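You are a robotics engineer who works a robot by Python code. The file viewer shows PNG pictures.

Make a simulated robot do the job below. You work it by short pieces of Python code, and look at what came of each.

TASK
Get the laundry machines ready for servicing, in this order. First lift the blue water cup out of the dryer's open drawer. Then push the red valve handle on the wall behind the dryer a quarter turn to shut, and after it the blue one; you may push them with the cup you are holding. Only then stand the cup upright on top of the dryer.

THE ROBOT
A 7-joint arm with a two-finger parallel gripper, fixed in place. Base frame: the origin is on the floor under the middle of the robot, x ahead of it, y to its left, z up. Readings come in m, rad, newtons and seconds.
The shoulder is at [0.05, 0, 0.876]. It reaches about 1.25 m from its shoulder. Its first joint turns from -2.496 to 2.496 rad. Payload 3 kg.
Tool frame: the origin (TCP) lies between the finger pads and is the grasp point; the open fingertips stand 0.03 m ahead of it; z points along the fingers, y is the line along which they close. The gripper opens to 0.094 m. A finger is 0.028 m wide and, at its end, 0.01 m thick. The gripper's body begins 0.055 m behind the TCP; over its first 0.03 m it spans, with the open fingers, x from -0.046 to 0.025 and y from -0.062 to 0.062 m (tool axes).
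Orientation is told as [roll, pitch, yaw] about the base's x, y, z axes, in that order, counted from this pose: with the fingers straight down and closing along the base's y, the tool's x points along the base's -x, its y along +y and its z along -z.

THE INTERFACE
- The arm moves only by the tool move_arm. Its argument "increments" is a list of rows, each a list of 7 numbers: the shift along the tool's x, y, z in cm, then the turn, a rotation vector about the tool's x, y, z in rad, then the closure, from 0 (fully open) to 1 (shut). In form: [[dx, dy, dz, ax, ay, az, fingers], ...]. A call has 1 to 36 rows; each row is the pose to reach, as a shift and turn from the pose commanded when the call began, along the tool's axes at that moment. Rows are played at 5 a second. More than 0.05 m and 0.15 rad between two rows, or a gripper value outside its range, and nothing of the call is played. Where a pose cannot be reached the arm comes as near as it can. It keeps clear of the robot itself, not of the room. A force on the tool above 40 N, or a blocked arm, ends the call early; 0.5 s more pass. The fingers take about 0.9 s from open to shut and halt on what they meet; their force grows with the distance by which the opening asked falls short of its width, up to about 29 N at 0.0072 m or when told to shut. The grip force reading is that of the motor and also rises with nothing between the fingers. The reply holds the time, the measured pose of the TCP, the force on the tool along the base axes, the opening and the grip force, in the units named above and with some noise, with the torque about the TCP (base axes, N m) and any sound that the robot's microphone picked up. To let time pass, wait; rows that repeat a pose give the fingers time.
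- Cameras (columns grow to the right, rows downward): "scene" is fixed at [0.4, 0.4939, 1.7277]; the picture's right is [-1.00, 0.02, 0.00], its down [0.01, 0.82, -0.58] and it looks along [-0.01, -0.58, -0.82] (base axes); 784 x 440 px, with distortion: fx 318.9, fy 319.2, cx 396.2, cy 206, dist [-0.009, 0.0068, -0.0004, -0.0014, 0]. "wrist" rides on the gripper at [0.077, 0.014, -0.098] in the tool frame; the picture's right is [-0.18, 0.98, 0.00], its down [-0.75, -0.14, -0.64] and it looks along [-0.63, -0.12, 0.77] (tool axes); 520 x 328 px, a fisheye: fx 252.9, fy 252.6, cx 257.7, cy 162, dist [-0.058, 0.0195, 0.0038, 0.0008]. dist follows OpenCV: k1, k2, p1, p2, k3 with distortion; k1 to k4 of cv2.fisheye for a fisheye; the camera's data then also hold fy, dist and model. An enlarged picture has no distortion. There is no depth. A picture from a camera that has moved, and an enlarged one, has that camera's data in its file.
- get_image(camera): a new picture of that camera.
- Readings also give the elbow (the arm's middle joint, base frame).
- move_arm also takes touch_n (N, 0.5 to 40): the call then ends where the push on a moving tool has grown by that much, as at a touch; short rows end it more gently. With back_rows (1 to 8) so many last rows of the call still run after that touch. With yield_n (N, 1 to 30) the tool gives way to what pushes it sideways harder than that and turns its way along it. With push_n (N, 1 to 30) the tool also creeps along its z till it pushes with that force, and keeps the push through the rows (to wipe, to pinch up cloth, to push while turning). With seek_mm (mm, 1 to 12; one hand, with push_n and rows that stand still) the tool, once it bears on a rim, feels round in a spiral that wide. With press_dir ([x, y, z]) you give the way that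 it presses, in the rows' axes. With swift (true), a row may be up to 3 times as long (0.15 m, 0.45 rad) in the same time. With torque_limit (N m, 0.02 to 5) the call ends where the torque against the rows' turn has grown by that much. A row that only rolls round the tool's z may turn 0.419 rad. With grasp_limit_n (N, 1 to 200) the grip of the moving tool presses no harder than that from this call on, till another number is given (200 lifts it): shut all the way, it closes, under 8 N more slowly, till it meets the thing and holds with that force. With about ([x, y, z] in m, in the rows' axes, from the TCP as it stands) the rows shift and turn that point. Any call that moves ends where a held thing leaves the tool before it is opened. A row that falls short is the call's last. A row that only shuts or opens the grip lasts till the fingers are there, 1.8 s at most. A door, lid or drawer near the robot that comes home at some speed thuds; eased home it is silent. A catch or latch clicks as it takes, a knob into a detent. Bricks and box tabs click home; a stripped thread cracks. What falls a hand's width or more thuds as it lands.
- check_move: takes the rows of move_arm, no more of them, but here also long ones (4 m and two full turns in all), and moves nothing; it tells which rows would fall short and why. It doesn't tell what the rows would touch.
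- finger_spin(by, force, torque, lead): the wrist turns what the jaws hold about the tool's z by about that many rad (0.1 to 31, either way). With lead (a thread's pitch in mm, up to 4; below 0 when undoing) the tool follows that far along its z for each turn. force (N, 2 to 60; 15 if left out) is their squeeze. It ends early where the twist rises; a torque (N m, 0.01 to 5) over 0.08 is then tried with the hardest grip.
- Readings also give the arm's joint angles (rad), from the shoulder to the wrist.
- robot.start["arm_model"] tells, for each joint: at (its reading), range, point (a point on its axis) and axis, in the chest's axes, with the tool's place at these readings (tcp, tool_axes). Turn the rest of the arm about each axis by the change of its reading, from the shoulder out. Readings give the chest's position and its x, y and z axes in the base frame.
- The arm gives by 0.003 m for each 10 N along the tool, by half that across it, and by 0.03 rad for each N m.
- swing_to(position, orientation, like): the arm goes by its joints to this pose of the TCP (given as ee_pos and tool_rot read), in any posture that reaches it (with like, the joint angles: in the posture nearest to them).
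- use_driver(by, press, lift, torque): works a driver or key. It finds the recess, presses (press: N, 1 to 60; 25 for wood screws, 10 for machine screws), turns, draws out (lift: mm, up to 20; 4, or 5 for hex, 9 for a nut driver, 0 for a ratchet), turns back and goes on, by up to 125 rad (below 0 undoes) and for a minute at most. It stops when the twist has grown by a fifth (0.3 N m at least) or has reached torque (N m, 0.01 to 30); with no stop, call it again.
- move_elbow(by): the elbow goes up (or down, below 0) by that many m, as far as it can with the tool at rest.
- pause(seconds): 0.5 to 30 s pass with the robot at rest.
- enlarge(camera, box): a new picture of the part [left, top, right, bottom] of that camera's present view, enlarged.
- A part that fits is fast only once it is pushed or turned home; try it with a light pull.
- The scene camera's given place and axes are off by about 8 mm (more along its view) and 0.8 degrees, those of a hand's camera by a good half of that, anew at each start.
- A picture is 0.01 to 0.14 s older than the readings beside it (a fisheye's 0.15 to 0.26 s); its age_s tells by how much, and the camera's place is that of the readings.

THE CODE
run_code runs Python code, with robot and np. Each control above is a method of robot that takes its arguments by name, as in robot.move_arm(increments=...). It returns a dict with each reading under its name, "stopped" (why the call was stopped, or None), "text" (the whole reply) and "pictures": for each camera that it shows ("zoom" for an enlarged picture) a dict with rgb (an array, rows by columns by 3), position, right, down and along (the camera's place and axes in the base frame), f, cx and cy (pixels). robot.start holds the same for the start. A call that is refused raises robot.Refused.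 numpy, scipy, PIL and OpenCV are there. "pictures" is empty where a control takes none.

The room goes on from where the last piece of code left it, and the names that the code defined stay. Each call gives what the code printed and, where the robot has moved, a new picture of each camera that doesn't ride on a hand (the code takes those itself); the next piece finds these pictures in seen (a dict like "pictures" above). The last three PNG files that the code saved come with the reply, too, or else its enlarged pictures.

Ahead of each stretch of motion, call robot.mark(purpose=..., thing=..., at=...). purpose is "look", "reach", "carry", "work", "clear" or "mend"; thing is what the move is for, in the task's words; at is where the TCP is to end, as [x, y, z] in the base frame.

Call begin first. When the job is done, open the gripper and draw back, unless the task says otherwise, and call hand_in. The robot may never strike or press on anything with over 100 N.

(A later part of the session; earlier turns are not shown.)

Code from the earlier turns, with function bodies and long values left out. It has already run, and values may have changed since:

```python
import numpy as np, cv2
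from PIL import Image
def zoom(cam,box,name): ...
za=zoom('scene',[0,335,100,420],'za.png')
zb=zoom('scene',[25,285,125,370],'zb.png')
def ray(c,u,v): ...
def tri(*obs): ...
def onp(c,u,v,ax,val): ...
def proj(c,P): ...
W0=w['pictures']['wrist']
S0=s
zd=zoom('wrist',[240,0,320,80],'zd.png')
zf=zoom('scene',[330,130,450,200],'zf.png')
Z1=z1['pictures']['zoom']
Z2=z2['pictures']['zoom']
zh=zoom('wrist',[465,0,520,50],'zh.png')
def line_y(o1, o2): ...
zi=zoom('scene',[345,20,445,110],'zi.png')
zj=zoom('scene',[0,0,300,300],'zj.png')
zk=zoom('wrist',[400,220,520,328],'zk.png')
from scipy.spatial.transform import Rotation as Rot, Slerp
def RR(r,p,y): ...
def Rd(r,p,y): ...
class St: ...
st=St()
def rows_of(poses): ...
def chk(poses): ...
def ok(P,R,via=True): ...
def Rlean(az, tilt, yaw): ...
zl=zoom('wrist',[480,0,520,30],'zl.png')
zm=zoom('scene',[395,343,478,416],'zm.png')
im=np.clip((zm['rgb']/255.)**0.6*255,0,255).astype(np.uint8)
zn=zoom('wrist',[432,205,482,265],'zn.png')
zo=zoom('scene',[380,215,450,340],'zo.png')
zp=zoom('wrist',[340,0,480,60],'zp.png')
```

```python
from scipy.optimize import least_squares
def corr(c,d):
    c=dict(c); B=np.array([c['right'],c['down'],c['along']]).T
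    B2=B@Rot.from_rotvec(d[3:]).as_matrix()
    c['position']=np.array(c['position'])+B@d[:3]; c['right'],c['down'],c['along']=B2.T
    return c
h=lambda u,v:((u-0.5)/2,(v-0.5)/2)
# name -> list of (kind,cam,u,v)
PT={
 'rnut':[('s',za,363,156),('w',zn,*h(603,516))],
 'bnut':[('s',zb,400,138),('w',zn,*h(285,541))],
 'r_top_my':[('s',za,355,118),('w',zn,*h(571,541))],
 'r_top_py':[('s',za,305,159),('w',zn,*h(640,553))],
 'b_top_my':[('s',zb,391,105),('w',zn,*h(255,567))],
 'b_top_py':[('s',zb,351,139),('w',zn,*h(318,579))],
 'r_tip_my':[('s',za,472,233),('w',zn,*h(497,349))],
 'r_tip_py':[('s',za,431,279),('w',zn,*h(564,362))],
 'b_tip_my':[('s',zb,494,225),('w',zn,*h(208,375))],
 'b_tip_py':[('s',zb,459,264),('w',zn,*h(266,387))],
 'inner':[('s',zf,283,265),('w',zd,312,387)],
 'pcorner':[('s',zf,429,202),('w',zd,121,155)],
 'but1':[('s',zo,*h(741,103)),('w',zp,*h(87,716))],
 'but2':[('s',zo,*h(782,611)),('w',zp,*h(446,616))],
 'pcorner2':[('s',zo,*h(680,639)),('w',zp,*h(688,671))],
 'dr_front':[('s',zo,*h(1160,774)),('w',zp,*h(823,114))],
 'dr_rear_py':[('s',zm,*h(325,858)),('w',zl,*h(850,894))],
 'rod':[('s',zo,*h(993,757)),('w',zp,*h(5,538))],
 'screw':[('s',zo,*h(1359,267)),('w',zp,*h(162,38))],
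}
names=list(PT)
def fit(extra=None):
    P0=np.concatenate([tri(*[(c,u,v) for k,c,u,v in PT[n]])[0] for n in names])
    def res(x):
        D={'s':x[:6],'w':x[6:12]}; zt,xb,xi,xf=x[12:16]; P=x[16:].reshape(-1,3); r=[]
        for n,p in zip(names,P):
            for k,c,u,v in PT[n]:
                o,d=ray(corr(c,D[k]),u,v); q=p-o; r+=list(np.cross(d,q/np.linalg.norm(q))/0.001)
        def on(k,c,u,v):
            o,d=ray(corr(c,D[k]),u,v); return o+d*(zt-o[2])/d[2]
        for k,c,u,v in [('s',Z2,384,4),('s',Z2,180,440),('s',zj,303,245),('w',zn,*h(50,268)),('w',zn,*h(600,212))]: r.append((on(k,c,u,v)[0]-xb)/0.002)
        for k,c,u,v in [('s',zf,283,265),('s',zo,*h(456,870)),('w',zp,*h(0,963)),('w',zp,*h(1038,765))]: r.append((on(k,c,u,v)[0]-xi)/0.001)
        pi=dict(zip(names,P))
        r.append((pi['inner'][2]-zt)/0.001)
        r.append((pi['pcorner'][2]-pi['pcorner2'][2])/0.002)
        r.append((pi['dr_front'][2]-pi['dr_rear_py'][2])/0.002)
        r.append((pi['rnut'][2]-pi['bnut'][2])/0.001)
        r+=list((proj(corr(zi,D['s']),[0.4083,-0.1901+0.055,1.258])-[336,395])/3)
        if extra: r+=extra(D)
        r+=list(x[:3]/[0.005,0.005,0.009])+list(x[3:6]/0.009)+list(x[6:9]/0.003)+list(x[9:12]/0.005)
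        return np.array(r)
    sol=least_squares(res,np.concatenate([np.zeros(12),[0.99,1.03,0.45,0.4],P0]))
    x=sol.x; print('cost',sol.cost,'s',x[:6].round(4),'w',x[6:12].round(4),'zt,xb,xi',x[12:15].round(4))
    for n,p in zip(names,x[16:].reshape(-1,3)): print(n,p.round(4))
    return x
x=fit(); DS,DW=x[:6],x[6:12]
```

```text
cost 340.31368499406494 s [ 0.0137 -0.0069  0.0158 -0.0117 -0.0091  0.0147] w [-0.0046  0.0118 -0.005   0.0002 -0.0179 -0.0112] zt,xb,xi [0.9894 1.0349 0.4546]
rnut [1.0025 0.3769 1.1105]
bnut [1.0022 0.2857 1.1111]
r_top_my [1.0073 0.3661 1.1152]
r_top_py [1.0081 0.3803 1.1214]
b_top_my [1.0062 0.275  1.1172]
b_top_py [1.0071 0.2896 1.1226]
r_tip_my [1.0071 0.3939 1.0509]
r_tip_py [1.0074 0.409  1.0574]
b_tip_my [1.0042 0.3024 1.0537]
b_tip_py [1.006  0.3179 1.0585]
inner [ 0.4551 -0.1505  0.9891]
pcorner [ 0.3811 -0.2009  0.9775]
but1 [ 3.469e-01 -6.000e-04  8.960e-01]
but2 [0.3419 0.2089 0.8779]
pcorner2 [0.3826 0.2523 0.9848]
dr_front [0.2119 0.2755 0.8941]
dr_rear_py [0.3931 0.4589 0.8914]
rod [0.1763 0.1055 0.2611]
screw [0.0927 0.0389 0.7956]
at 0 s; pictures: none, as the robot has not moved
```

```python
for n in names:
    print(n,tri(*[(c,u,v) for k,c,u,v in PT[n]]),tri(*[(corr(c,{'s':DS,'w':DW}[k]),u,v) for k,c,u,v in PT[n]]))
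# consistency of zoom vs. full picture
for nm,c,u,v,full in [('inner',zd,312,387,W0),('pcorner',zd,121,155,W0),('rnut',zn,*h(603,516),W0),('rnut',za,363,156,S0),('inner',zf,283,265,S0)]:
    o,d=ray(c,u,v); print(nm,proj(full,o+d))
Image.fromarray(cv2.resize(W0['rgb'][0:100,230:330],None,fx=8,fy=8,interpolation=cv2.INTER_CUBIC)).save('t.png')
```

```text
rnut (array([1.0008, 0.3907, 1.1138]), [0.0022, 0.0022]) (array([1.0031, 0.3771, 1.1098]), [0.0004, 0.0004])
bnut (array([1.0018, 0.2997, 1.1138]), [0.0029, 0.0029]) (array([1.0017, 0.2856, 1.1117]), [0.0006, 0.0006])
r_top_my (array([1.0055, 0.3799, 1.1188]), [0.0024, 0.0024]) (array([1.0073, 0.3661, 1.1152]), [0.0002, 0.0002])
r_top_py (array([1.006 , 0.3941, 1.1252]), [0.0039, 0.0039]) (array([1.008 , 0.3804, 1.1213]), [0.0014, 0.0014])
b_top_my (array([1.0067, 0.2892, 1.119 ]), [0.0029, 0.0029]) (array([1.0062, 0.275 , 1.1172]), [0.0007, 0.0007])
b_top_py (array([1.0074, 0.3038, 1.1247]), [0.0037, 0.0037]) (array([1.0071, 0.2896, 1.1226]), [0.0003, 0.0003])
r_tip_my (array([1.0029, 0.4067, 1.0562]), [0.0024, 0.0024]) (array([1.0071, 0.3939, 1.051 ]), [0.0002, 0.0002])
r_tip_py (array([1.003 , 0.4218, 1.0628]), [0.0025, 0.0025]) (array([1.0074, 0.409 , 1.0574]), [0.0001, 0.0001])
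b_tip_my (array([1.0022, 0.316 , 1.057 ]), [0.0031, 0.0031]) (array([1.0042, 0.3024, 1.0537]), [0.0004, 0.0004])
b_tip_py (array([1.0038, 0.3314, 1.062 ]), [0.0028, 0.0028]) (array([1.006 , 0.3179, 1.0585]), [0.0005, 0.0005])
inner (array([ 0.4528, -0.1401,  1.0036]), [0.008, 0.008]) (array([ 0.4547, -0.1504,  0.9885]), [0.0007, 0.0007])
pcorner (array([ 0.3823, -0.1872,  0.997 ]), [0.0084, 0.0084]) (array([ 0.3825, -0.2017,  0.9728]), [0.0014, 0.0014])
but1 (array([0.3482, 0.0054, 0.9128]), [0.0064, 0.0064]) (array([ 3.482e-01, -7.000e-04,  8.960e-01]), [0.0023, 0.0023])
but2 (array([0.3414, 0.2131, 0.8894]), [0.0049, 0.0049]) (array([0.3424, 0.2089, 0.8779]), [0.0018, 0.0018])
pcorner2 (array([0.3817, 0.2565, 0.9921]), [0.005, 0.005]) (array([0.3827, 0.2519, 0.9861]), [0.0005, 0.0005])
dr_front (array([0.2128, 0.2781, 0.9053]), [0.0037, 0.0037]) (array([0.2126, 0.2753, 0.8948]), [0.0027, 0.0027])
dr_rear_py (array([0.3906, 0.4645, 0.9004]), [0.0034, 0.0034]) (array([0.3931, 0.4592, 0.8905]), [0.0002, 0.0002])
rod (array([0.1829, 0.1148, 0.325 ]), [0.0039, 0.0039]) (array([0.1784, 0.1055, 0.2616]), [0.0082, 0.0082])
screw (array([0.0949, 0.0436, 0.8237]), [0.0157, 0.0157]) (array([0.088 , 0.0385, 0.7987]), [0.0132, 0.0132])
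inner [293.96298572  56.08656755]
pcorner [255.32218391  17.74718703]
rnut [466.48298595 237.86954138]
rnut [ 47.47187489 364.77721352]
inner [372.84410736 171.81929666]
at 0 s; pictures: t.png
```

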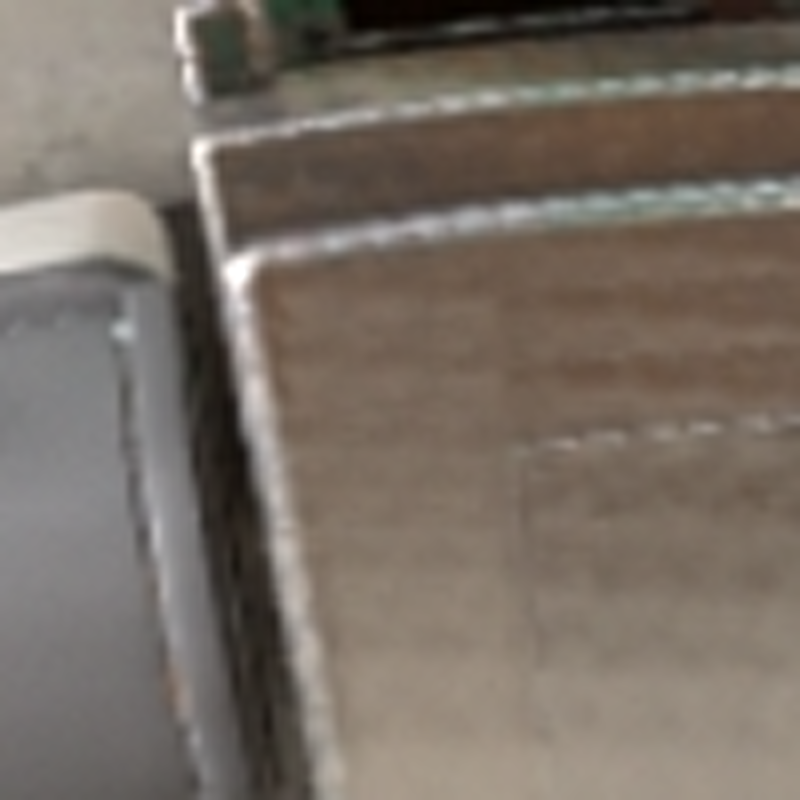

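```python
PT.pop('screw'); names=list(PT)
x=fit(); DS,DW=x[:6],x[6:12]
for n in names:
    print(n,tri(*[(corr(c,{'s':DS,'w':DW}[k]),u,v) for k,c,u,v in PT[n]])[1])
```

```text
cost 8.09310391445752 s [ 0.0061 -0.0002  0.0012 -0.006   0.0044  0.0082] w [-0.0006  0.0043  0.0009  0.0006  0.0036 -0.002 ] zt,xb,xi [1.0013 1.021  0.4495]
rnut [0.9934 0.3874 1.1176]
bnut [0.9934 0.2967 1.1176]
r_top_my [0.9978 0.3766 1.1226]
r_top_py [0.9986 0.3906 1.129 ]
b_top_my [0.9981 0.2862 1.1229]
b_top_py [0.999  0.3007 1.1284]
r_tip_my [0.9957 0.4037 1.0605]
r_tip_py [0.9958 0.4187 1.0671]
b_tip_my [0.9941 0.3133 1.0614]
b_tip_py [0.9958 0.3286 1.0664]
inner [ 0.4493 -0.1385  1.0013]
pcorner [ 0.3785 -0.1868  0.9908]
but1 [0.3449 0.0084 0.9073]
but2 [0.3386 0.2175 0.8864]
pcorner2 [0.3791 0.2603 0.9912]
dr_front [0.209  0.284  0.9014]
dr_rear_py [0.3886 0.4684 0.9007]
rod [0.1776 0.1205 0.3065]
rnut [0.0005, 0.0005]
bnut [0.0002, 0.0002]
r_top_my [0.0003, 0.0003]
r_top_py [0.0012, 0.0012]
b_top_my [0.0002, 0.0002]
b_top_py [0.0007, 0.0007]
r_tip_my [0.0003, 0.0003]
r_tip_py [0.0001, 0.0001]
b_tip_my [0.0001, 0.0001]
b_tip_py [0.0002, 0.0002]
inner [0.0, 0.0]
pcorner [0.0002, 0.0002]
but1 [0.0001, 0.0001]
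but2 [0.0, 0.0]
pcorner2 [0.0001, 0.0001]
dr_front [0.0001, 0.0001]
dr_rear_py [0.0, 0.0]
rod [0.0007, 0.0007]
at 0 s; pictures: none, as the robot has not moved
```

```python
S=lambda c:corr(c,DS); W=lambda c:corr(c,DW)
print('cup corner +x-y outer',tri((S(zm),*h(385,78)),(W(zl),*h(524,924))))
print('cup corner -x-y outer',tri((S(zm),*h(1140,62)),(W(zl),*h(950,172))))
def line_x(o1,o2):
    (a,da),(b,db)=ray(*o1),ray(*o2)
    t=np.linalg.solve(np.array([[da[1],-db[1]],[da[2],-db[2]]]),(b-a)[[1,2]])
    return np.round(a+t[0]*da,4),np.round(b+t[1]*db,4)
print('near rim outer',line_x((S(zm),*h(760,49)),(W(zl),*h(712,560))))
print('near rim inner',line_x((S(zm),*h(760,79)),(W(zl),*h(738,560))))
print('far rim outer',line_x((S(zm),*h(760,808)),(W(zl),*h(1000,698))))
print('far bottom inner',line_x((S(zm),*h(760,755)),(W(zl),*h(900,590))))
print('near outer bottom',onp(W(zl),*h(565,622),1,0.341))
zr=0.906
print([onp(S(zm),*h(u,v),2,zr) for u,v in [(365,140),(380,730),(440,56),(1090,42),(1163,115),(1243,710),(1180,797),(460,815)]])
print('inner',[onp(S(zm),*h(u,v),2,zr) for u,v in [(397,150),(413,720),(440,88),(1080,72),(1130,130),(1210,710),(1170,760),(460,776)]])
print('panel top',onp(S(Z1),452,48,0,0.209),onp(S(Z1),510,378,0,0.209),onp(S(zo),*h(1212,645),0,0.209), onp(S(zo),*h(1300,643),2,1.0))
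print('panel bottom inner corner',tri((S(zo),*h(1135,765)),(W(zl),*h(480,290))))
print('dryer front',onp(S(Z1),207,100,2,1.0),onp(S(Z1),209,415,2,1.0),onp(S(Z1),100,428,2,1.0))
print('red bend',tri((S(za),432,348),(W(zn),*h(400,275))))
print('red stem root',tri((S(za),250,162),(W(zn),*h(540,560))))
print('frame',line_y((S(Z2),130,150),(W(zn),*h(600,688))),line_y((S(Z2),112,140),(W(zn),*h(600,735))))
print('frame +y inner front',onp(S(Z2),100,369,0,1.03),onp(W(zn),*h(660,450),0,1.03),onp(W(zn),*h(660,450),0,1.04),onp(S(Z2),100,369,0,1.04))
print('ledge',line_y((S(zj),100,187),(W(zk),330,187)))
```

```text
cup corner +x-y outer (array([0.3736, 0.3398, 0.9072]), [0.0005, 0.0005])
cup corner -x-y outer (array([0.2236, 0.3408, 0.9084]), [0.0001, 0.0001])
near rim outer (array([0.2984, 0.3362, 0.9062]), array([0.2873, 0.3362, 0.9062]))
near rim inner (array([0.2992, 0.3421, 0.9087]), array([0.2891, 0.3421, 0.9087]))
far rim outer (array([0.3103, 0.4631, 0.907 ]), array([0.34  , 0.4631, 0.907 ]))
far bottom inner (array([0.3054, 0.4531, 0.866 ]), array([0.3036, 0.4531, 0.866 ]))
near outer bottom [0.2892 0.341  0.8624]
[array([0.3774, 0.3508, 0.906 ]), array([0.3781, 0.4494, 0.906 ]), array([0.362 , 0.3359, 0.906 ]), array([0.2326, 0.3365, 0.906 ]), array([0.2201, 0.3502, 0.906 ]), array([0.2209, 0.4502, 0.906 ]), array([0.2345, 0.4632, 0.906 ]), array([0.3642, 0.4628, 0.906 ])]
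inner [array([0.3712, 0.3528, 0.906 ]), array([0.3721, 0.448 , 0.906 ]), array([0.3622, 0.3417, 0.906 ]), array([0.2354, 0.3419, 0.906 ]), array([0.227 , 0.3527, 0.906 ]), array([0.2269, 0.45  , 0.906 ]), array([0.2354, 0.4576, 0.906 ]), array([0.3639, 0.4569, 0.906 ])]
panel top [0.209  0.2719 1.0064] [0.209  0.4833 1.0132] [0.209  0.27   1.0027] [0.1799 0.2693 1.    ]
panel bottom inner corner (array([0.2068, 0.2682, 0.8533]), [0.0004, 0.0004])
dryer front [0.3981 0.3043 1.    ] [0.4003 0.4979 1.    ] [0.4691 0.5029 1.    ]
red bend (array([1.0385, 0.4342, 1.0072]), [0.0011, 0.0011])
red stem root (array([1.0297, 0.3887, 1.1162]), [0.0009, 0.0009])
frame (array([1.0301, 0.3118, 1.1539]), array([1.0301, 0.3754, 1.1539])) (array([1.036 , 0.3074, 1.165 ]), array([1.036 , 0.3694, 1.165 ]))
frame +y inner front [1.03   0.4497 1.0854] [1.03   0.4515 1.0835] [1.04   0.4605 1.0791] [1.04   0.449  1.0753]
ledge (array([1.0419, 0.0097, 1.3191]), array([1.0419, 0.347 , 1.3191]))
at 0 s; pictures: none, as the robot has not moved
```

```python
Rz=lambda a:Rot.from_euler('z',a,degrees=True).as_matrix()
Ry=lambda a:Rot.from_euler('y',a,degrees=True).as_matrix()
def Rtilt(az,t): return Rot.from_rotvec(np.array([np.sin(np.radians(az)),-np.cos(np.radians(az)),0])*np.radians(t)).as_matrix()
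CUP=dict(x0=0.2205,x1=0.378,y0=0.336,y1=0.463,z0=0.860,z1=0.907,r=0.014)
def grasp(opt,lam,xt,zt=0.904):
    if opt==1: return np.array([xt,0.3395,zt]),Ry(-lam)@Rd(0,0,180),np.array([0.364,0.449,0.907])
    else: return np.array([xt,0.3395,zt]),Ry(lam)@Rd(0,0,0),np.array([0.2345,0.449,0.907])
def toolpose(G,C,yaw,tau,az=25):
    Rc=Rtilt(az,tau)@Rz(yaw)
    return np.array(C)+Rc@(G[0]-G[2]),Rc@G[1],Rc
def lowest(G,C,Rc):
    pts=np.array([[x,y,0.860] for x in (0.2345,0.364) for y in (0.350,0.449)])
    z=(np.array(C)+(pts-G[2])@Rc.T)[:,2].min()
    return z-0.009*np.sqrt(1-Rc[2,2]**2)
def path_to(opt,G):
    yaw=180 if opt==1 else 0
    up=G[0]+[0,0,0.16]
    return [([0.38,0.1,1.22],Rd(0,0,yaw/2),0.5),(up,G[1],0.5),(G[0],G[1],0.5),(up,G[1],0.5)]
def test(opt,lam,xt,yaw,tau,C,az=25):
    G=grasp(opt,lam,xt)
    p,R,Rc=toolpose(G,C,yaw,tau,az)
    pm,Rm,_=toolpose(G,[0.65,0.42,1.1],yaw/2,0)
    pn,Rn,_=toolpose(G,[0.9,0.42,1.1],yaw,tau,az)
    r=robot.check_move(increments=rows_of(path_to(opt,G)+[(pm,Rm,.5),(pn,Rn,.5),(p,R,.5)]))
    return r['text'],round(lowest(G,C,Rc),4),p.round(3)
C0=[0.999,0.445,1.083]
for opt,lam,xt,yaws in [(1,30,0.336,(-35,-45,-55)),(1,25,0.32,(-45,)),(2,30,0.27,(-125,-135,-145)),(2,25,0.286,(-135,))]:
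    for yaw in yaws:
        for tau in (0,4,8,10,12,15):
            t=test(opt,lam,xt,yaw,tau,C0)
            print(opt,lam,yaw,tau,t[1],t[2],t[0][:150])
            if 'every' in t[0]: break
```

```text
1 30 -35 0 1.036 [0.913 0.371 1.08 ] would fall short: row 7 (row 7: the arm can't take that pose from this posture; short by 0.062 m and 0.0 rad; no clear posture reaches the last pose f
1 30 -35 4 1.025 [0.914 0.372 1.072] would fall short: row 7 (row 7: the arm can't take that pose from this posture; short by 0.041 m and 0.0 rad; no clear posture reaches the last pose f
1 30 -35 8 1.0143 [0.915 0.372 1.065] would fall short: row 7 (row 7: the arm can't take that pose from this posture; short by 0.02 m and 0.0 rad; no clear posture reaches the last pose fr
1 30 -35 10 1.009 [0.915 0.372 1.061] would fall short: row 7 (row 7: the arm can't take that pose from this posture; short by 0.011 m and 0.0 rad; no clear posture reaches the last pose f
1 30 -35 12 1.0039 [0.916 0.373 1.057] every row is in reach
1 30 -45 0 1.036 [0.902 0.387 1.08 ] would fall short: row 7 (row 7: joint 6 at its end (1 is at the shoulder); short by 0.085 m and 0.0 rad; no clear posture reaches the last pose from h
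1 30 -45 4 1.0259 [0.902 0.388 1.072] would fall short: row 7 (row 7: the arm can't take that pose from this posture; short by 0.064 m and 0.0 rad; no clear posture reaches the last pose f
1 30 -45 8 1.0161 [0.903 0.388 1.064] would fall short: row 7 (row 7: the arm can't take that pose from this posture; short by 0.043 m and 0.0 rad; no clear posture reaches the last pose f
1 30 -45 10 1.0113 [0.904 0.388 1.061] would fall short: row 7 (row 7: the arm can't take that pose from this posture; short by 0.033 m and 0.0 rad; no clear posture reaches the last pose f
1 30 -45 12 1.0066 [0.905 0.389 1.057] would fall short: row 7 (row 7: the arm can't take that pose from this posture; short by 0.024 m and 0.0 rad; no clear posture reaches the last pose f
1 30 -45 15 0.9997 [0.906 0.389 1.051] would fall short: row 7 (row 7: the arm can't take that pose from this posture; short by 0.011 m and 0.0 rad; no clear posture reaches the last pose f
1 30 -55 0 1.036 [0.893 0.405 1.08 ] would fall short: row 6, 7 (row 6: joint 6 at its end (1 is at the shoulder); short by 0.008 m and 0.017 rad; no clear posture reaches the last pose f
1 30 -55 4 1.0271 [0.894 0.405 1.072] would fall short: row 7 (row 7: joint 6 at its end (1 is at the shoulder); short by 0.093 m and 0.0 rad; no clear posture reaches the last pose from h
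1 30 -55 8 1.0185 [0.895 0.406 1.064] would fall short: row 7 (row 7: the arm can't take that pose from this posture; short by 0.072 m and 0.0 rad; no clear posture reaches the last pose f
1 30 -55 10 1.0143 [0.895 0.406 1.06 ] would fall short: row 7 (row 7: the arm can't take that pose from this posture; short by 0.063 m and 0.0 rad; no clear posture reaches the last pose f
1 30 -55 12 1.0102 [0.896 0.406 1.057] would fall short: row 7 (row 7: the arm can't take that pose from this posture; short by 0.054 m and 0.0 rad; no clear posture reaches the last pose f
1 30 -55 15 1.0042 [0.897 0.407 1.051] would fall short: row 7 (row 7: the arm can't take that pose from this posture; short by 0.039 m and 0.0 rad; no clear posture reaches the last pose f
1 25 -45 0 1.036 [0.89  0.399 1.08 ] would fall short: row 7 (row 7: joint 6 at its end (1 is at the shoulder); short by 0.089 m and 0.0 rad; no clear posture reaches the last pose from h
1 25 -45 4 1.0259 [0.891 0.399 1.072] would fall short: row 7 (row 7: the arm can't take that pose from this posture; short by 0.067 m and 0.0 rad; no clear posture reaches the last pose f
1 25 -45 8 1.0161 [0.892 0.399 1.064] would fall short: row 7 (row 7: the arm can't take that pose from this posture; short by 0.045 m and 0.0 rad; no clear posture reaches the last pose f
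1 25 -45 10 1.0113 [0.893 0.4   1.06 ] would fall short: row 7 (row 7: the arm can't take that pose from this posture; short by 0.036 m and 0.0 rad; no clear posture reaches the last pose f
1 25 -45 12 1.0066 [0.893 0.4   1.056] would fall short: row 7 (row 7: the arm can't take that pose from this posture; short by 0.025 m and 0.0 rad; no clear posture reaches the last pose f
1 25 -45 15 0.9997 [0.895 0.401 1.05 ] would fall short: row 7 (row 7: the arm can't take that pose from this posture; short by 0.012 m and 0.0 rad; no clear posture reaches the last pose f
2 30 -125 0 1.036 [0.889 0.479 1.08 ] would fall short: row 7 (row 7: the arm can't take that pose from this posture; short by 0.03 m and 0.0 rad; no clear posture reaches the last pose fr
2 30 -125 4 1.0242 [0.889 0.479 1.074] would fall short: row 7 (row 7: the arm can't take that pose from this posture; short by 0.01 m and 0.0 rad; no clear posture reaches the last pose fr
2 30 -125 8 1.0127 [0.89  0.479 1.068] every row is in reach
2 30 -135 0 1.036 [0.896 0.497 1.08 ] would fall short: row 7 (row 7: the arm can't take that pose from this posture; short by 0.039 m and 0.0 rad; no clear posture reaches the last pose f
2 30 -135 4 1.0246 [0.897 0.497 1.075] would fall short: row 7 (row 7: the arm can't take that pose from this posture; short by 0.018 m and 0.0 rad; no clear posture reaches the last pose f
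2 30 -135 8 1.0136 [0.897 0.498 1.07 ] every row is in reach
2 30 -145 0 1.036 [0.907 0.514 1.08 ] would fall short: row 7 (row 7: joint 7 at its end (1 is at the shoulder); short by 0.061 m and 0.0 rad; no clear posture reaches the last pose from h
2 30 -145 4 1.0254 [0.907 0.514 1.076] would fall short: row 7 (row 7: joint 7 at its end (1 is at the shoulder); short by 0.038 m and 0.0 rad; no clear posture reaches the last pose from h
2 30 -145 8 1.0151 [0.908 0.515 1.073] would fall short: row 6, 7 (row 6: joint 7 at its end (1 is at the shoulder); short by 0.012 m and 0.052 rad; no clear posture reaches the last pose f
2 30 -145 10 1.01 [0.908 0.515 1.071] would fall short: row 6, 7 (row 6: joint 7 at its end (1 is at the shoulder); short by 0.011 m and 0.052 rad; no clear posture reaches the last pose f
2 30 -145 12 1.0051 [0.909 0.515 1.069] would fall short: row 6, 7 (row 6: joint 7 at its end (1 is at the shoulder); short by 0.009 m and 0.035 rad; another posture of the arm reaches the l
2 30 -145 15 0.9978 [0.909 0.515 1.066] would fall short: row 6, 7 (row 6: joint 7 at its end (1 is at the shoulder); short by 0.007 m and 0.035 rad; another posture of the arm reaches the l
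2 25 -135 0 1.036 [0.885 0.486 1.08 ] would fall short: row 7 (row 7: the arm can't take that pose from this posture; short by 0.046 m and 0.0 rad; no clear posture reaches the last pose f
2 25 -135 4 1.0246 [0.886 0.486 1.074] would fall short: row 7 (row 7: the arm can't take that pose from this posture; short by 0.024 m and 0.0 rad; no clear posture reaches the last pose f
2 25 -135 8 1.0136 [0.886 0.487 1.068] would fall short: row 7 (row 7: the arm can't take that pose from this posture; short by 0.003 m and 0.0 rad; no clear posture reaches the last pose f
2 25 -135 10 1.0081 [0.887 0.487 1.065] every row is in reach
at 0 s; pictures: scene
```

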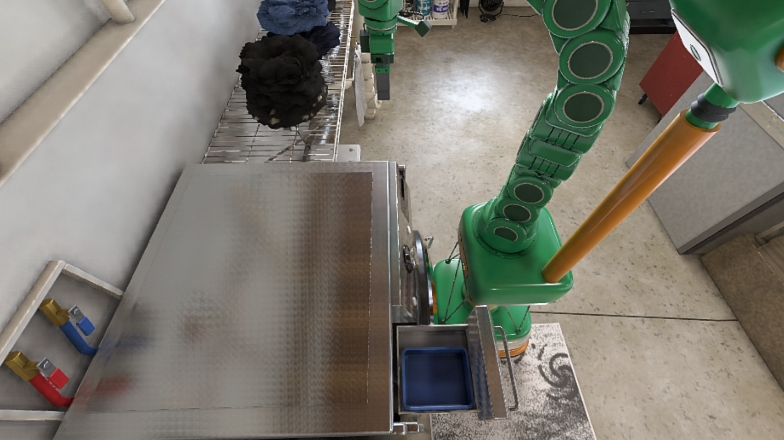

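```python
Rx=lambda a:Rot.from_euler('x',a,degrees=True).as_matrix()
def bez(P,s):
    P=[np.array(p,float) for p in P]
    while len(P)>1: P=[a*(1-s)+b*s for a,b in zip(P,P[1:])]
    return P[0]
def ease(n,k=0.25):
    t=(np.arange(n)+0.5)/n; v=np.minimum(1,np.minimum(t/k,(1-t)/k)); s=np.cumsum(v); return s/s[-1]
def slerp(Ra,Rb,s): return Rot.from_rotvec(Rot.from_matrix(Rb@Ra.T).as_rotvec()*s).as_matrix()@Ra
def steps(poses):
    L=[(st.p,st.R,st.g)]+poses
    return max(np.linalg.norm(np.array(a[0])-b[0]) for a,b in zip(L,L[1:])),max(Rot.from_matrix(a[1].T@b[1]).magnitude() for a,b in zip(L,L[1:]))
LOG=[]
def go(poses,**kw):
    r=robot.move_arm(increments=rows_of(poses),**kw)
    print(r['text']); LOG.append(r)
    if r['stopped'] is None and not kw.get('yield_n') and not kw.get('push_n'):
        st.p=np.array(poses[-1][0],float); st.R=poses[-1][1]
    else:
        st.p=np.array(r['ee_pos']); st.R=RR(*r['tool_rot'])
    st.g=poses[-1][2]
    print('err',(np.array(r['ee_pos'])-poses[-1][0]).round(4),Rot.from_matrix(RR(*r['tool_rot'])@poses[-1][1].T).as_rotvec().round(4))
    return r
RG=Rx(3)@Ry(30)@Rd(0,0,0); print(RG[:,2])
PH=np.array([0.268,0.3385,1.05])
poses=[(bez([st.p,[0.36,0.05,1.27],[0.275,0.335,1.2],PH],s),slerp(st.R,RG,min(1,s*1.1)),0.58*min(1,s*1.2)) for s in ease(21)]
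print(steps(poses)); c=chk(poses+[([0.266,0.3395,0.906],RG,0.58)])
if 'every' in c['text']:
    robot.mark(purpose='reach',thing='blue water cup',at=[0.266,0.3395,0.906])
    r=go(poses)
    W1=robot.get_image(camera='wrist')['pictures']['wrist']
    Image.fromarray(cv2.resize(W1['rgb'],None,fx=2,fy=2,interpolation=cv2.INTER_CUBIC)).save('w1.png')
    s1=zoom('scene',[370,260,540,440],'s1.png')
```

```text
[-0.5         0.04532427 -0.86483855]
(np.float64(0.04854656507164428), 0.03671926188792476)
every row is in reach
t: 6.3
ee_pos: [0.2692, 0.3416, 1.048]
tool_rot: [0.061, 0.522, 0.031]
wrist_force: [0.5, -0.7, 0.0]
torque: [0.0, 0.0, 0.01]
width: 0.0392
grip_force: 0.0
joint angles: [-0.689, 0.077, -0.08, 0.48, 0.52, 0.473, 0.487]
elbow: [0.2426, 0.2138, 1.4426]
joints allow a turn about the tool's z of: [2.443, -4.189]
chest position: [-0.0009, -0.0061, 0.9623]
chest axes: [[1.0, -0.0004, -0.0001], [0.0004, 1.0, 0.0072], [0.0001, -0.0072, 1.0]]
err [ 0.0012  0.0031 -0.002 ] [ 0.0005 -0.0008  0.0005]
s1.png {'position': array([0.4   , 0.4939, 1.7277]), 'right': array([-0.9999,  0.0152,  0.    ]), 'down': array([ 0.0124,  0.817 , -0.5765]), 'along': array([-0.0088, -0.5765, -0.8171]), 'f': np.float64(781.0), 'cx': np.float64(246.7), 'cy': np.float64(-132.3), 'age_s': np.float64(0.067), 'rgb': (443, 784, 3)}
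at 6 s; pictures: scene, w1.png, s1.png
```

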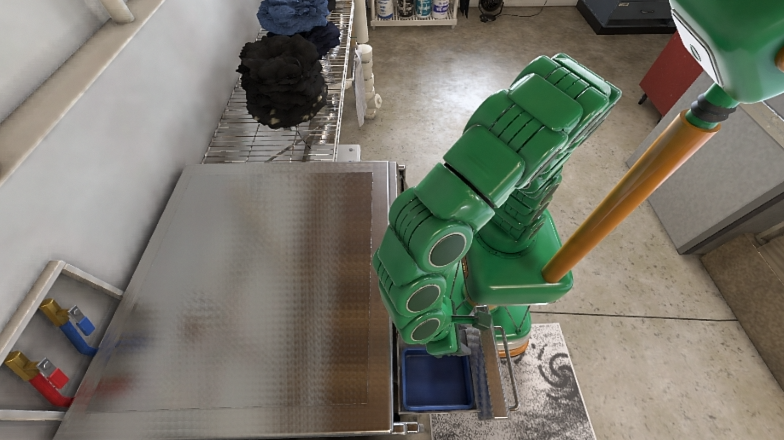

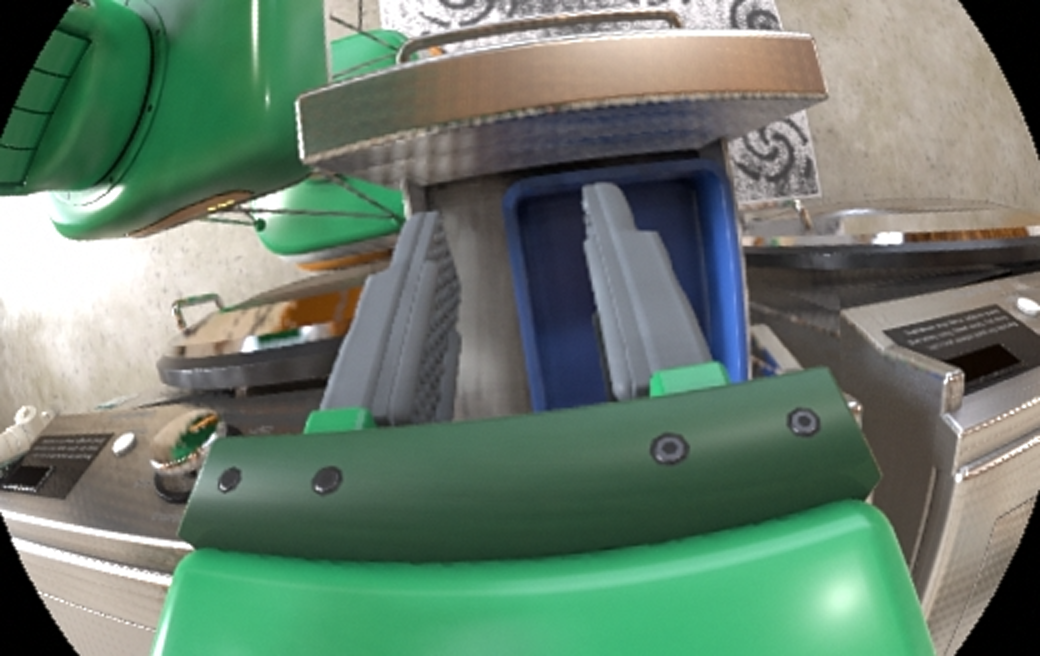

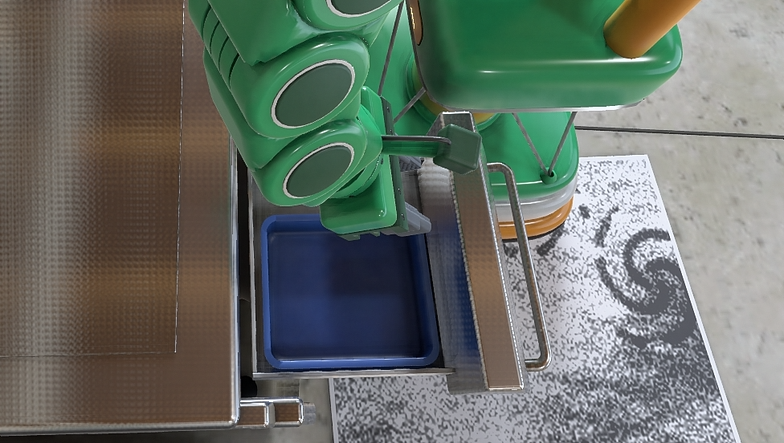

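```python
def rim(z=0.907,inset=0,n=6):
    pts=[]
    for (cx,cy),a0 in [((0.364,0.449),0),((0.2345,0.449),90),((0.2345,0.350),180),((0.364,0.350),270)]:
        for a in np.radians(np.linspace(a0,a0+90,n)): pts.append([cx+(0.014-inset)*np.cos(a),cy+(0.014-inset)*np.sin(a),z])
    return np.array(pts+[pts[0]])
def overlay(c,curves,name,sc=2,gam=1.0):
    im=np.clip((c['rgb']/255.)**gam*255,0,255).astype(np.uint8)
    im=cv2.resize(im,None,fx=sc,fy=sc,interpolation=cv2.INTER_CUBIC)
    for cv_,col in curves:
        cv_=np.array(cv_,float); pts=[]
        for a,b in zip(cv_,cv_[1:]):
            for s in np.linspace(0,1,8): pts.append((proj(c,a*(1-s)+b*s)+0.5)*sc-0.5)
        cv2.polylines(im,[np.round(np.array(pts)*16).astype(np.int32)],False,col,1,cv2.LINE_AA,4)
    Image.fromarray(im).save(name)
curves=[(rim(),(255,255,0)),([[0.209,0.27,1.003],[0.209,0.483,1.003]],(255,0,0)),([[0.399,0.0,1.001],[0.399,0.5,1.001]],(255,0,0)),([[0.209,0.284,0.901],[0.388,0.284,0.901]],(255,0,255))]
w1z=zoom('wrist',[190,50,390,220],'t.png')
overlay(W(w1z),curves,'o1.png')
overlay(W(W1),curves,'o2.png')
s1b=zoom('scene',[365,280,505,380],'t.png')
p=np.array(r['ee_pos']);R=RR(*r['tool_rot'])
fing=[([p+R@[x,sy*0.0196,z] for x,z in [(-.014,-.03),(-.014,.03),(.014,.03),(.014,-.03)]],(0,255,255)) for sy in (1,-1)]
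overlay(S(s1b),curves+fing+[([p,p-R[:,2]*0.135,p-R[:,2]*0.195],(255,255,255))],'o3.png')
import os; os.remove('t.png')
```

```text
t.png {'position': array([0.2488, 0.3499, 1.172 ]), 'right': array([ 0.1592,  0.9866, -0.0373]), 'down': array([ 0.9734, -0.1505,  0.1726]), 'along': array([ 0.1647, -0.0639, -0.9843]), 'f': np.float64(550.1), 'cx': np.float64(164.8), 'cy': np.float64(337.6), 'age_s': np.float64(0.199), 'rgb': (520, 520, 3)}
t.png {'position': array([0.4   , 0.4939, 1.7277]), 'right': array([-0.9999,  0.0152,  0.    ]), 'down': array([ 0.0124,  0.817 , -0.5765]), 'along': array([-0.0088, -0.5765, -0.8171]), 'f': np.float64(1405.6), 'cx': np.float64(219.5), 'cy': np.float64(-326.1), 'age_s': np.float64(0.067), 'rgb': (443, 784, 3)}
at 6 s; pictures: o1.png, o2.png, o3.png
```

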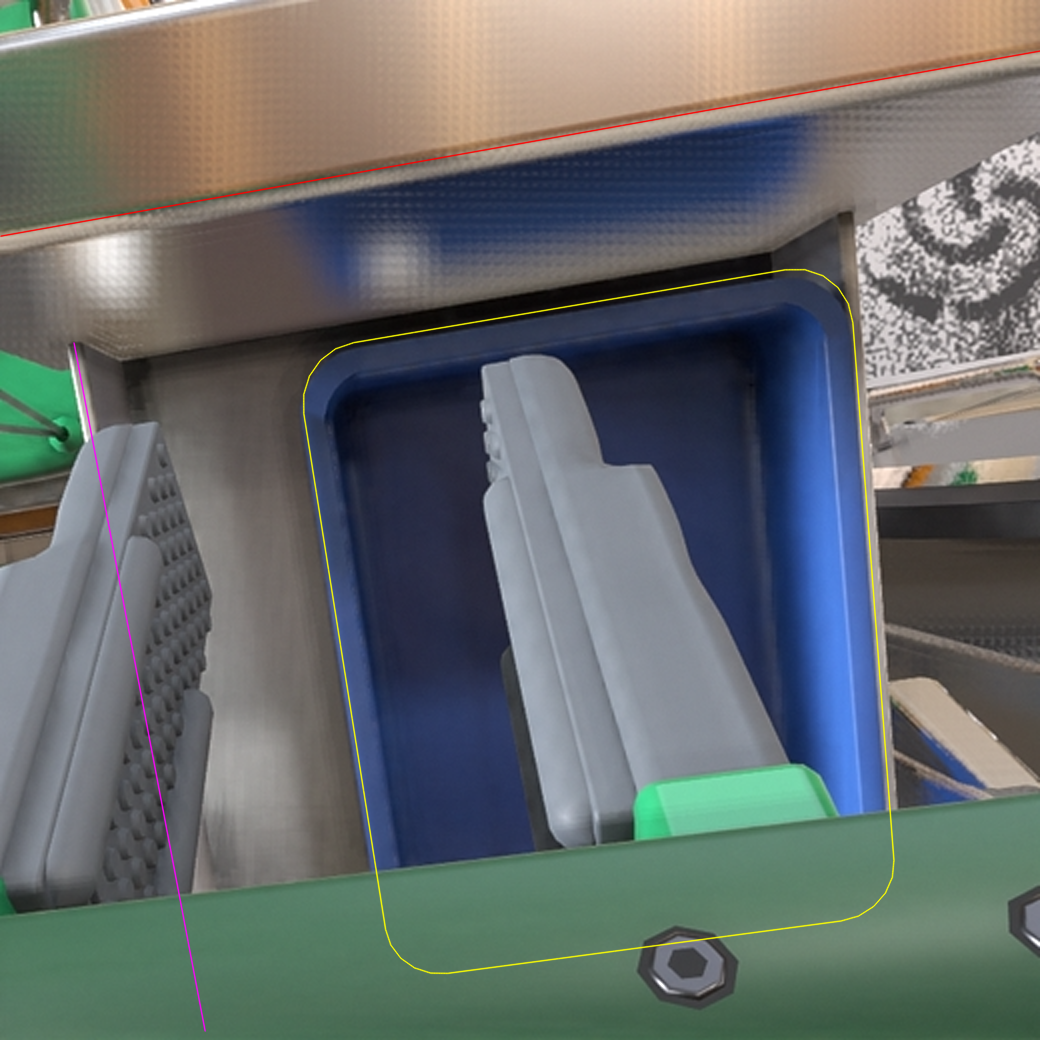

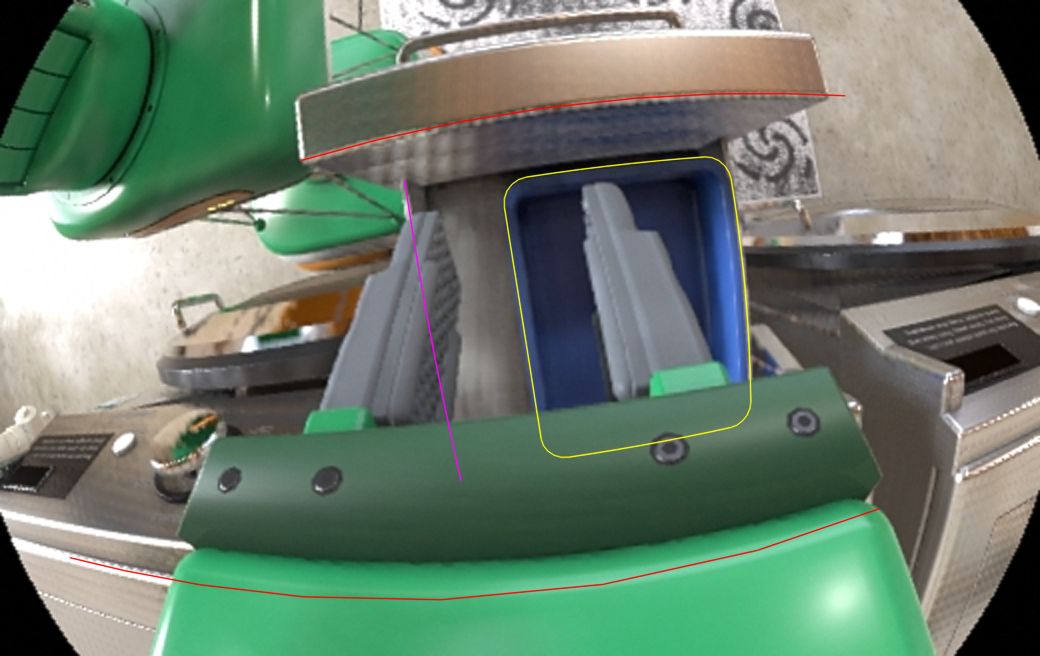

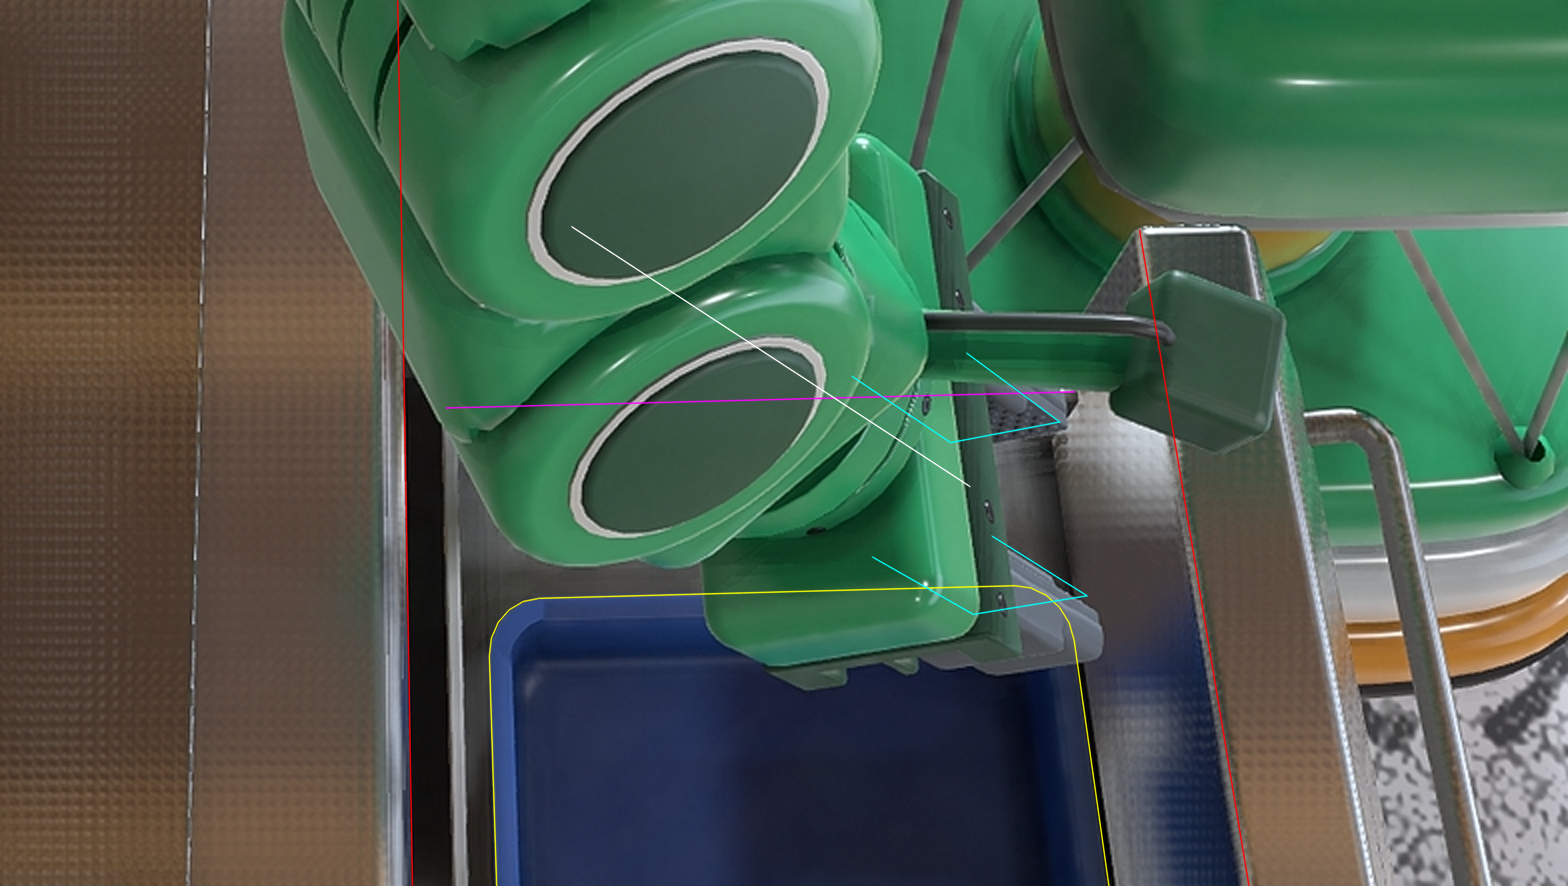

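```python
st.p=np.array(r['ee_pos'])
PG=np.array([0.2675,0.3395,0.906])
p0=st.p.copy()
poses=[(p0+(PG-p0)*s,RG,0.58) for s in ease(9,0.35)]
print(steps(poses))
r=go(poses)
W2=robot.get_image(camera='wrist')['pictures']['wrist']
overlay(W(W2),curves,'o2.png')
s2=zoom('scene',[365,290,505,420],'s2.png')
```

```text
(np.float64(0.024248290568179908), 1.0432644474130716e-16)
t: 8.6
ee_pos: [0.2675, 0.3386, 0.9063]
tool_rot: [0.061, 0.523, 0.031]
wrist_force: [0.0, -0.2, 0.1]
torque: [-0.02, 0.02, -0.02]
width: 0.0392
grip_force: 0.0
joint angles: [-0.738, 0.147, -0.023, 0.534, 0.504, 0.333, 0.367]
elbow: [0.3097, 0.2536, 1.3563]
joints allow a turn about the tool's z of: [2.967, -4.189]
chest position: [-0.0009, -0.0061, 0.9623]
chest axes: [[1.0, -0.0004, -0.0001], [0.0004, 1.0, 0.0072], [0.0001, -0.0072, 1.0]]
err [ 0.     -0.0009  0.0003] [0.0005 0.0002 0.0005]
s2.png {'position': array([0.4   , 0.4939, 1.7277]), 'right': array([-0.9999,  0.0152,  0.    ]), 'down': array([ 0.0124,  0.817 , -0.5765]), 'along': array([-0.0088, -0.5765, -0.8171]), 'f': np.float64(1080.8), 'cx': np.float64(259.0), 'cy': np.float64(-284.6), 'age_s': np.float64(0.065), 'rgb': (443, 784, 3)}
at 9 s; pictures: scene, o2.png, s2.png
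```

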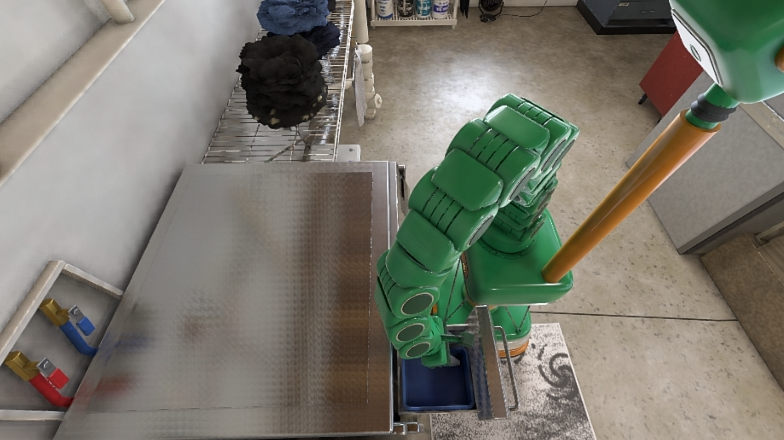

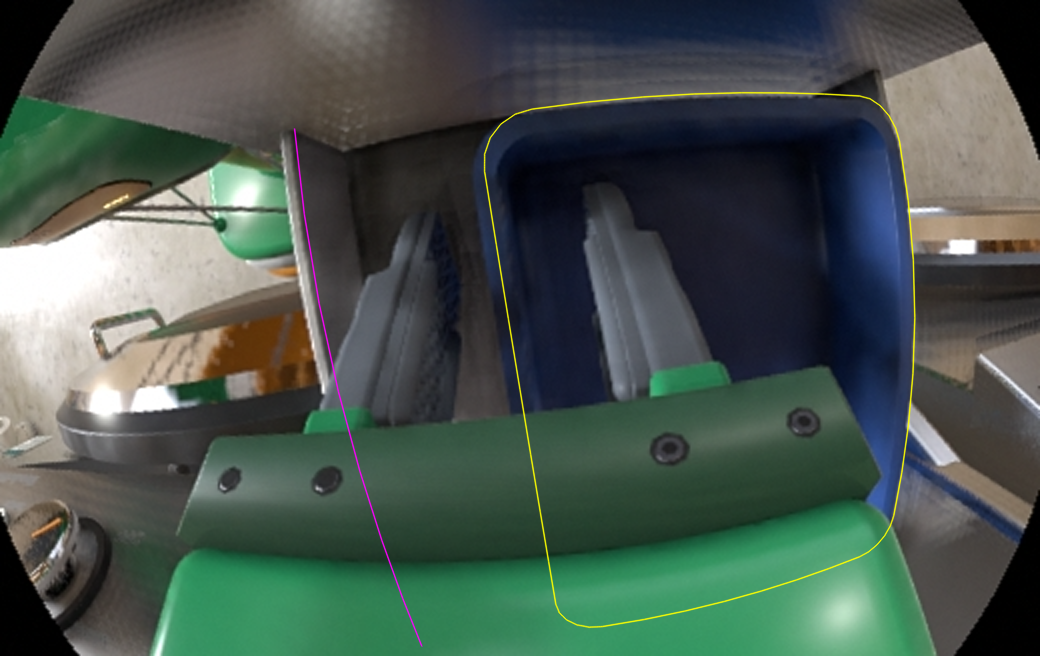

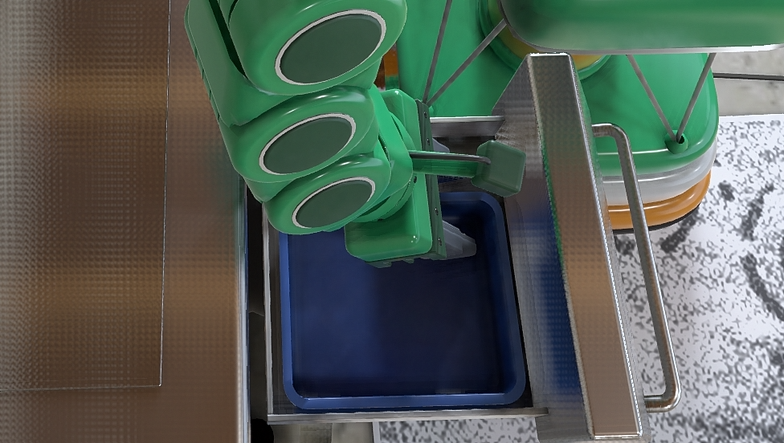

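```python
PG=np.array([0.2675,0.3378,0.906])
r=go([(PG,RG,0.75),(PG,RG,1.0),(PG,RG,1.0),(PG,RG,1.0)])
W3=robot.get_image(camera='wrist')['pictures']['wrist']
overlay(W(W3),curves,'o2.png',gam=0.7)
s3=zoom('scene',[385,320,495,425],'s2.png')
overlay(S(s3),curves,'s2.png',gam=0.7)
```

```text
t: 9.6
ee_pos: [0.2665, 0.3375, 0.9054]
tool_rot: [0.061, 0.522, 0.031]
wrist_force: [-0.6, 0.0, 0.3]
mean force: [0.05, 0.04, 0.14]
torque: [-0.06, 0.03, 0.03]
width: 0.0064
grip_force: 28.8
joint angles: [-0.738, 0.147, -0.023, 0.536, 0.503, 0.332, 0.365]
elbow: [0.3116, 0.2499, 1.3579]
joints allow a turn about the tool's z of: [2.967, -4.189]
chest position: [-0.0009, -0.0061, 0.9623]
chest axes: [[1.0, -0.0004, -0.0001], [0.0004, 1.0, 0.0072], [0.0001, -0.0072, 1.0]]
err [-0.001  -0.0003 -0.0006] [ 0.0005 -0.0008  0.0005]
s2.png {'position': array([0.4   , 0.4939, 1.7277]), 'right': array([-0.9999,  0.0152,  0.    ]), 'down': array([ 0.0124,  0.817 , -0.5765]), 'along': array([-0.0088, -0.5765, -0.8171]), 'f': np.float64(1336.4), 'cx': np.float64(206.9), 'cy': np.float64(-477.9), 'age_s': np.float64(0.112), 'rgb': (443, 784, 3)}
at 10 s; pictures: scene, o2.png, s2.png
```

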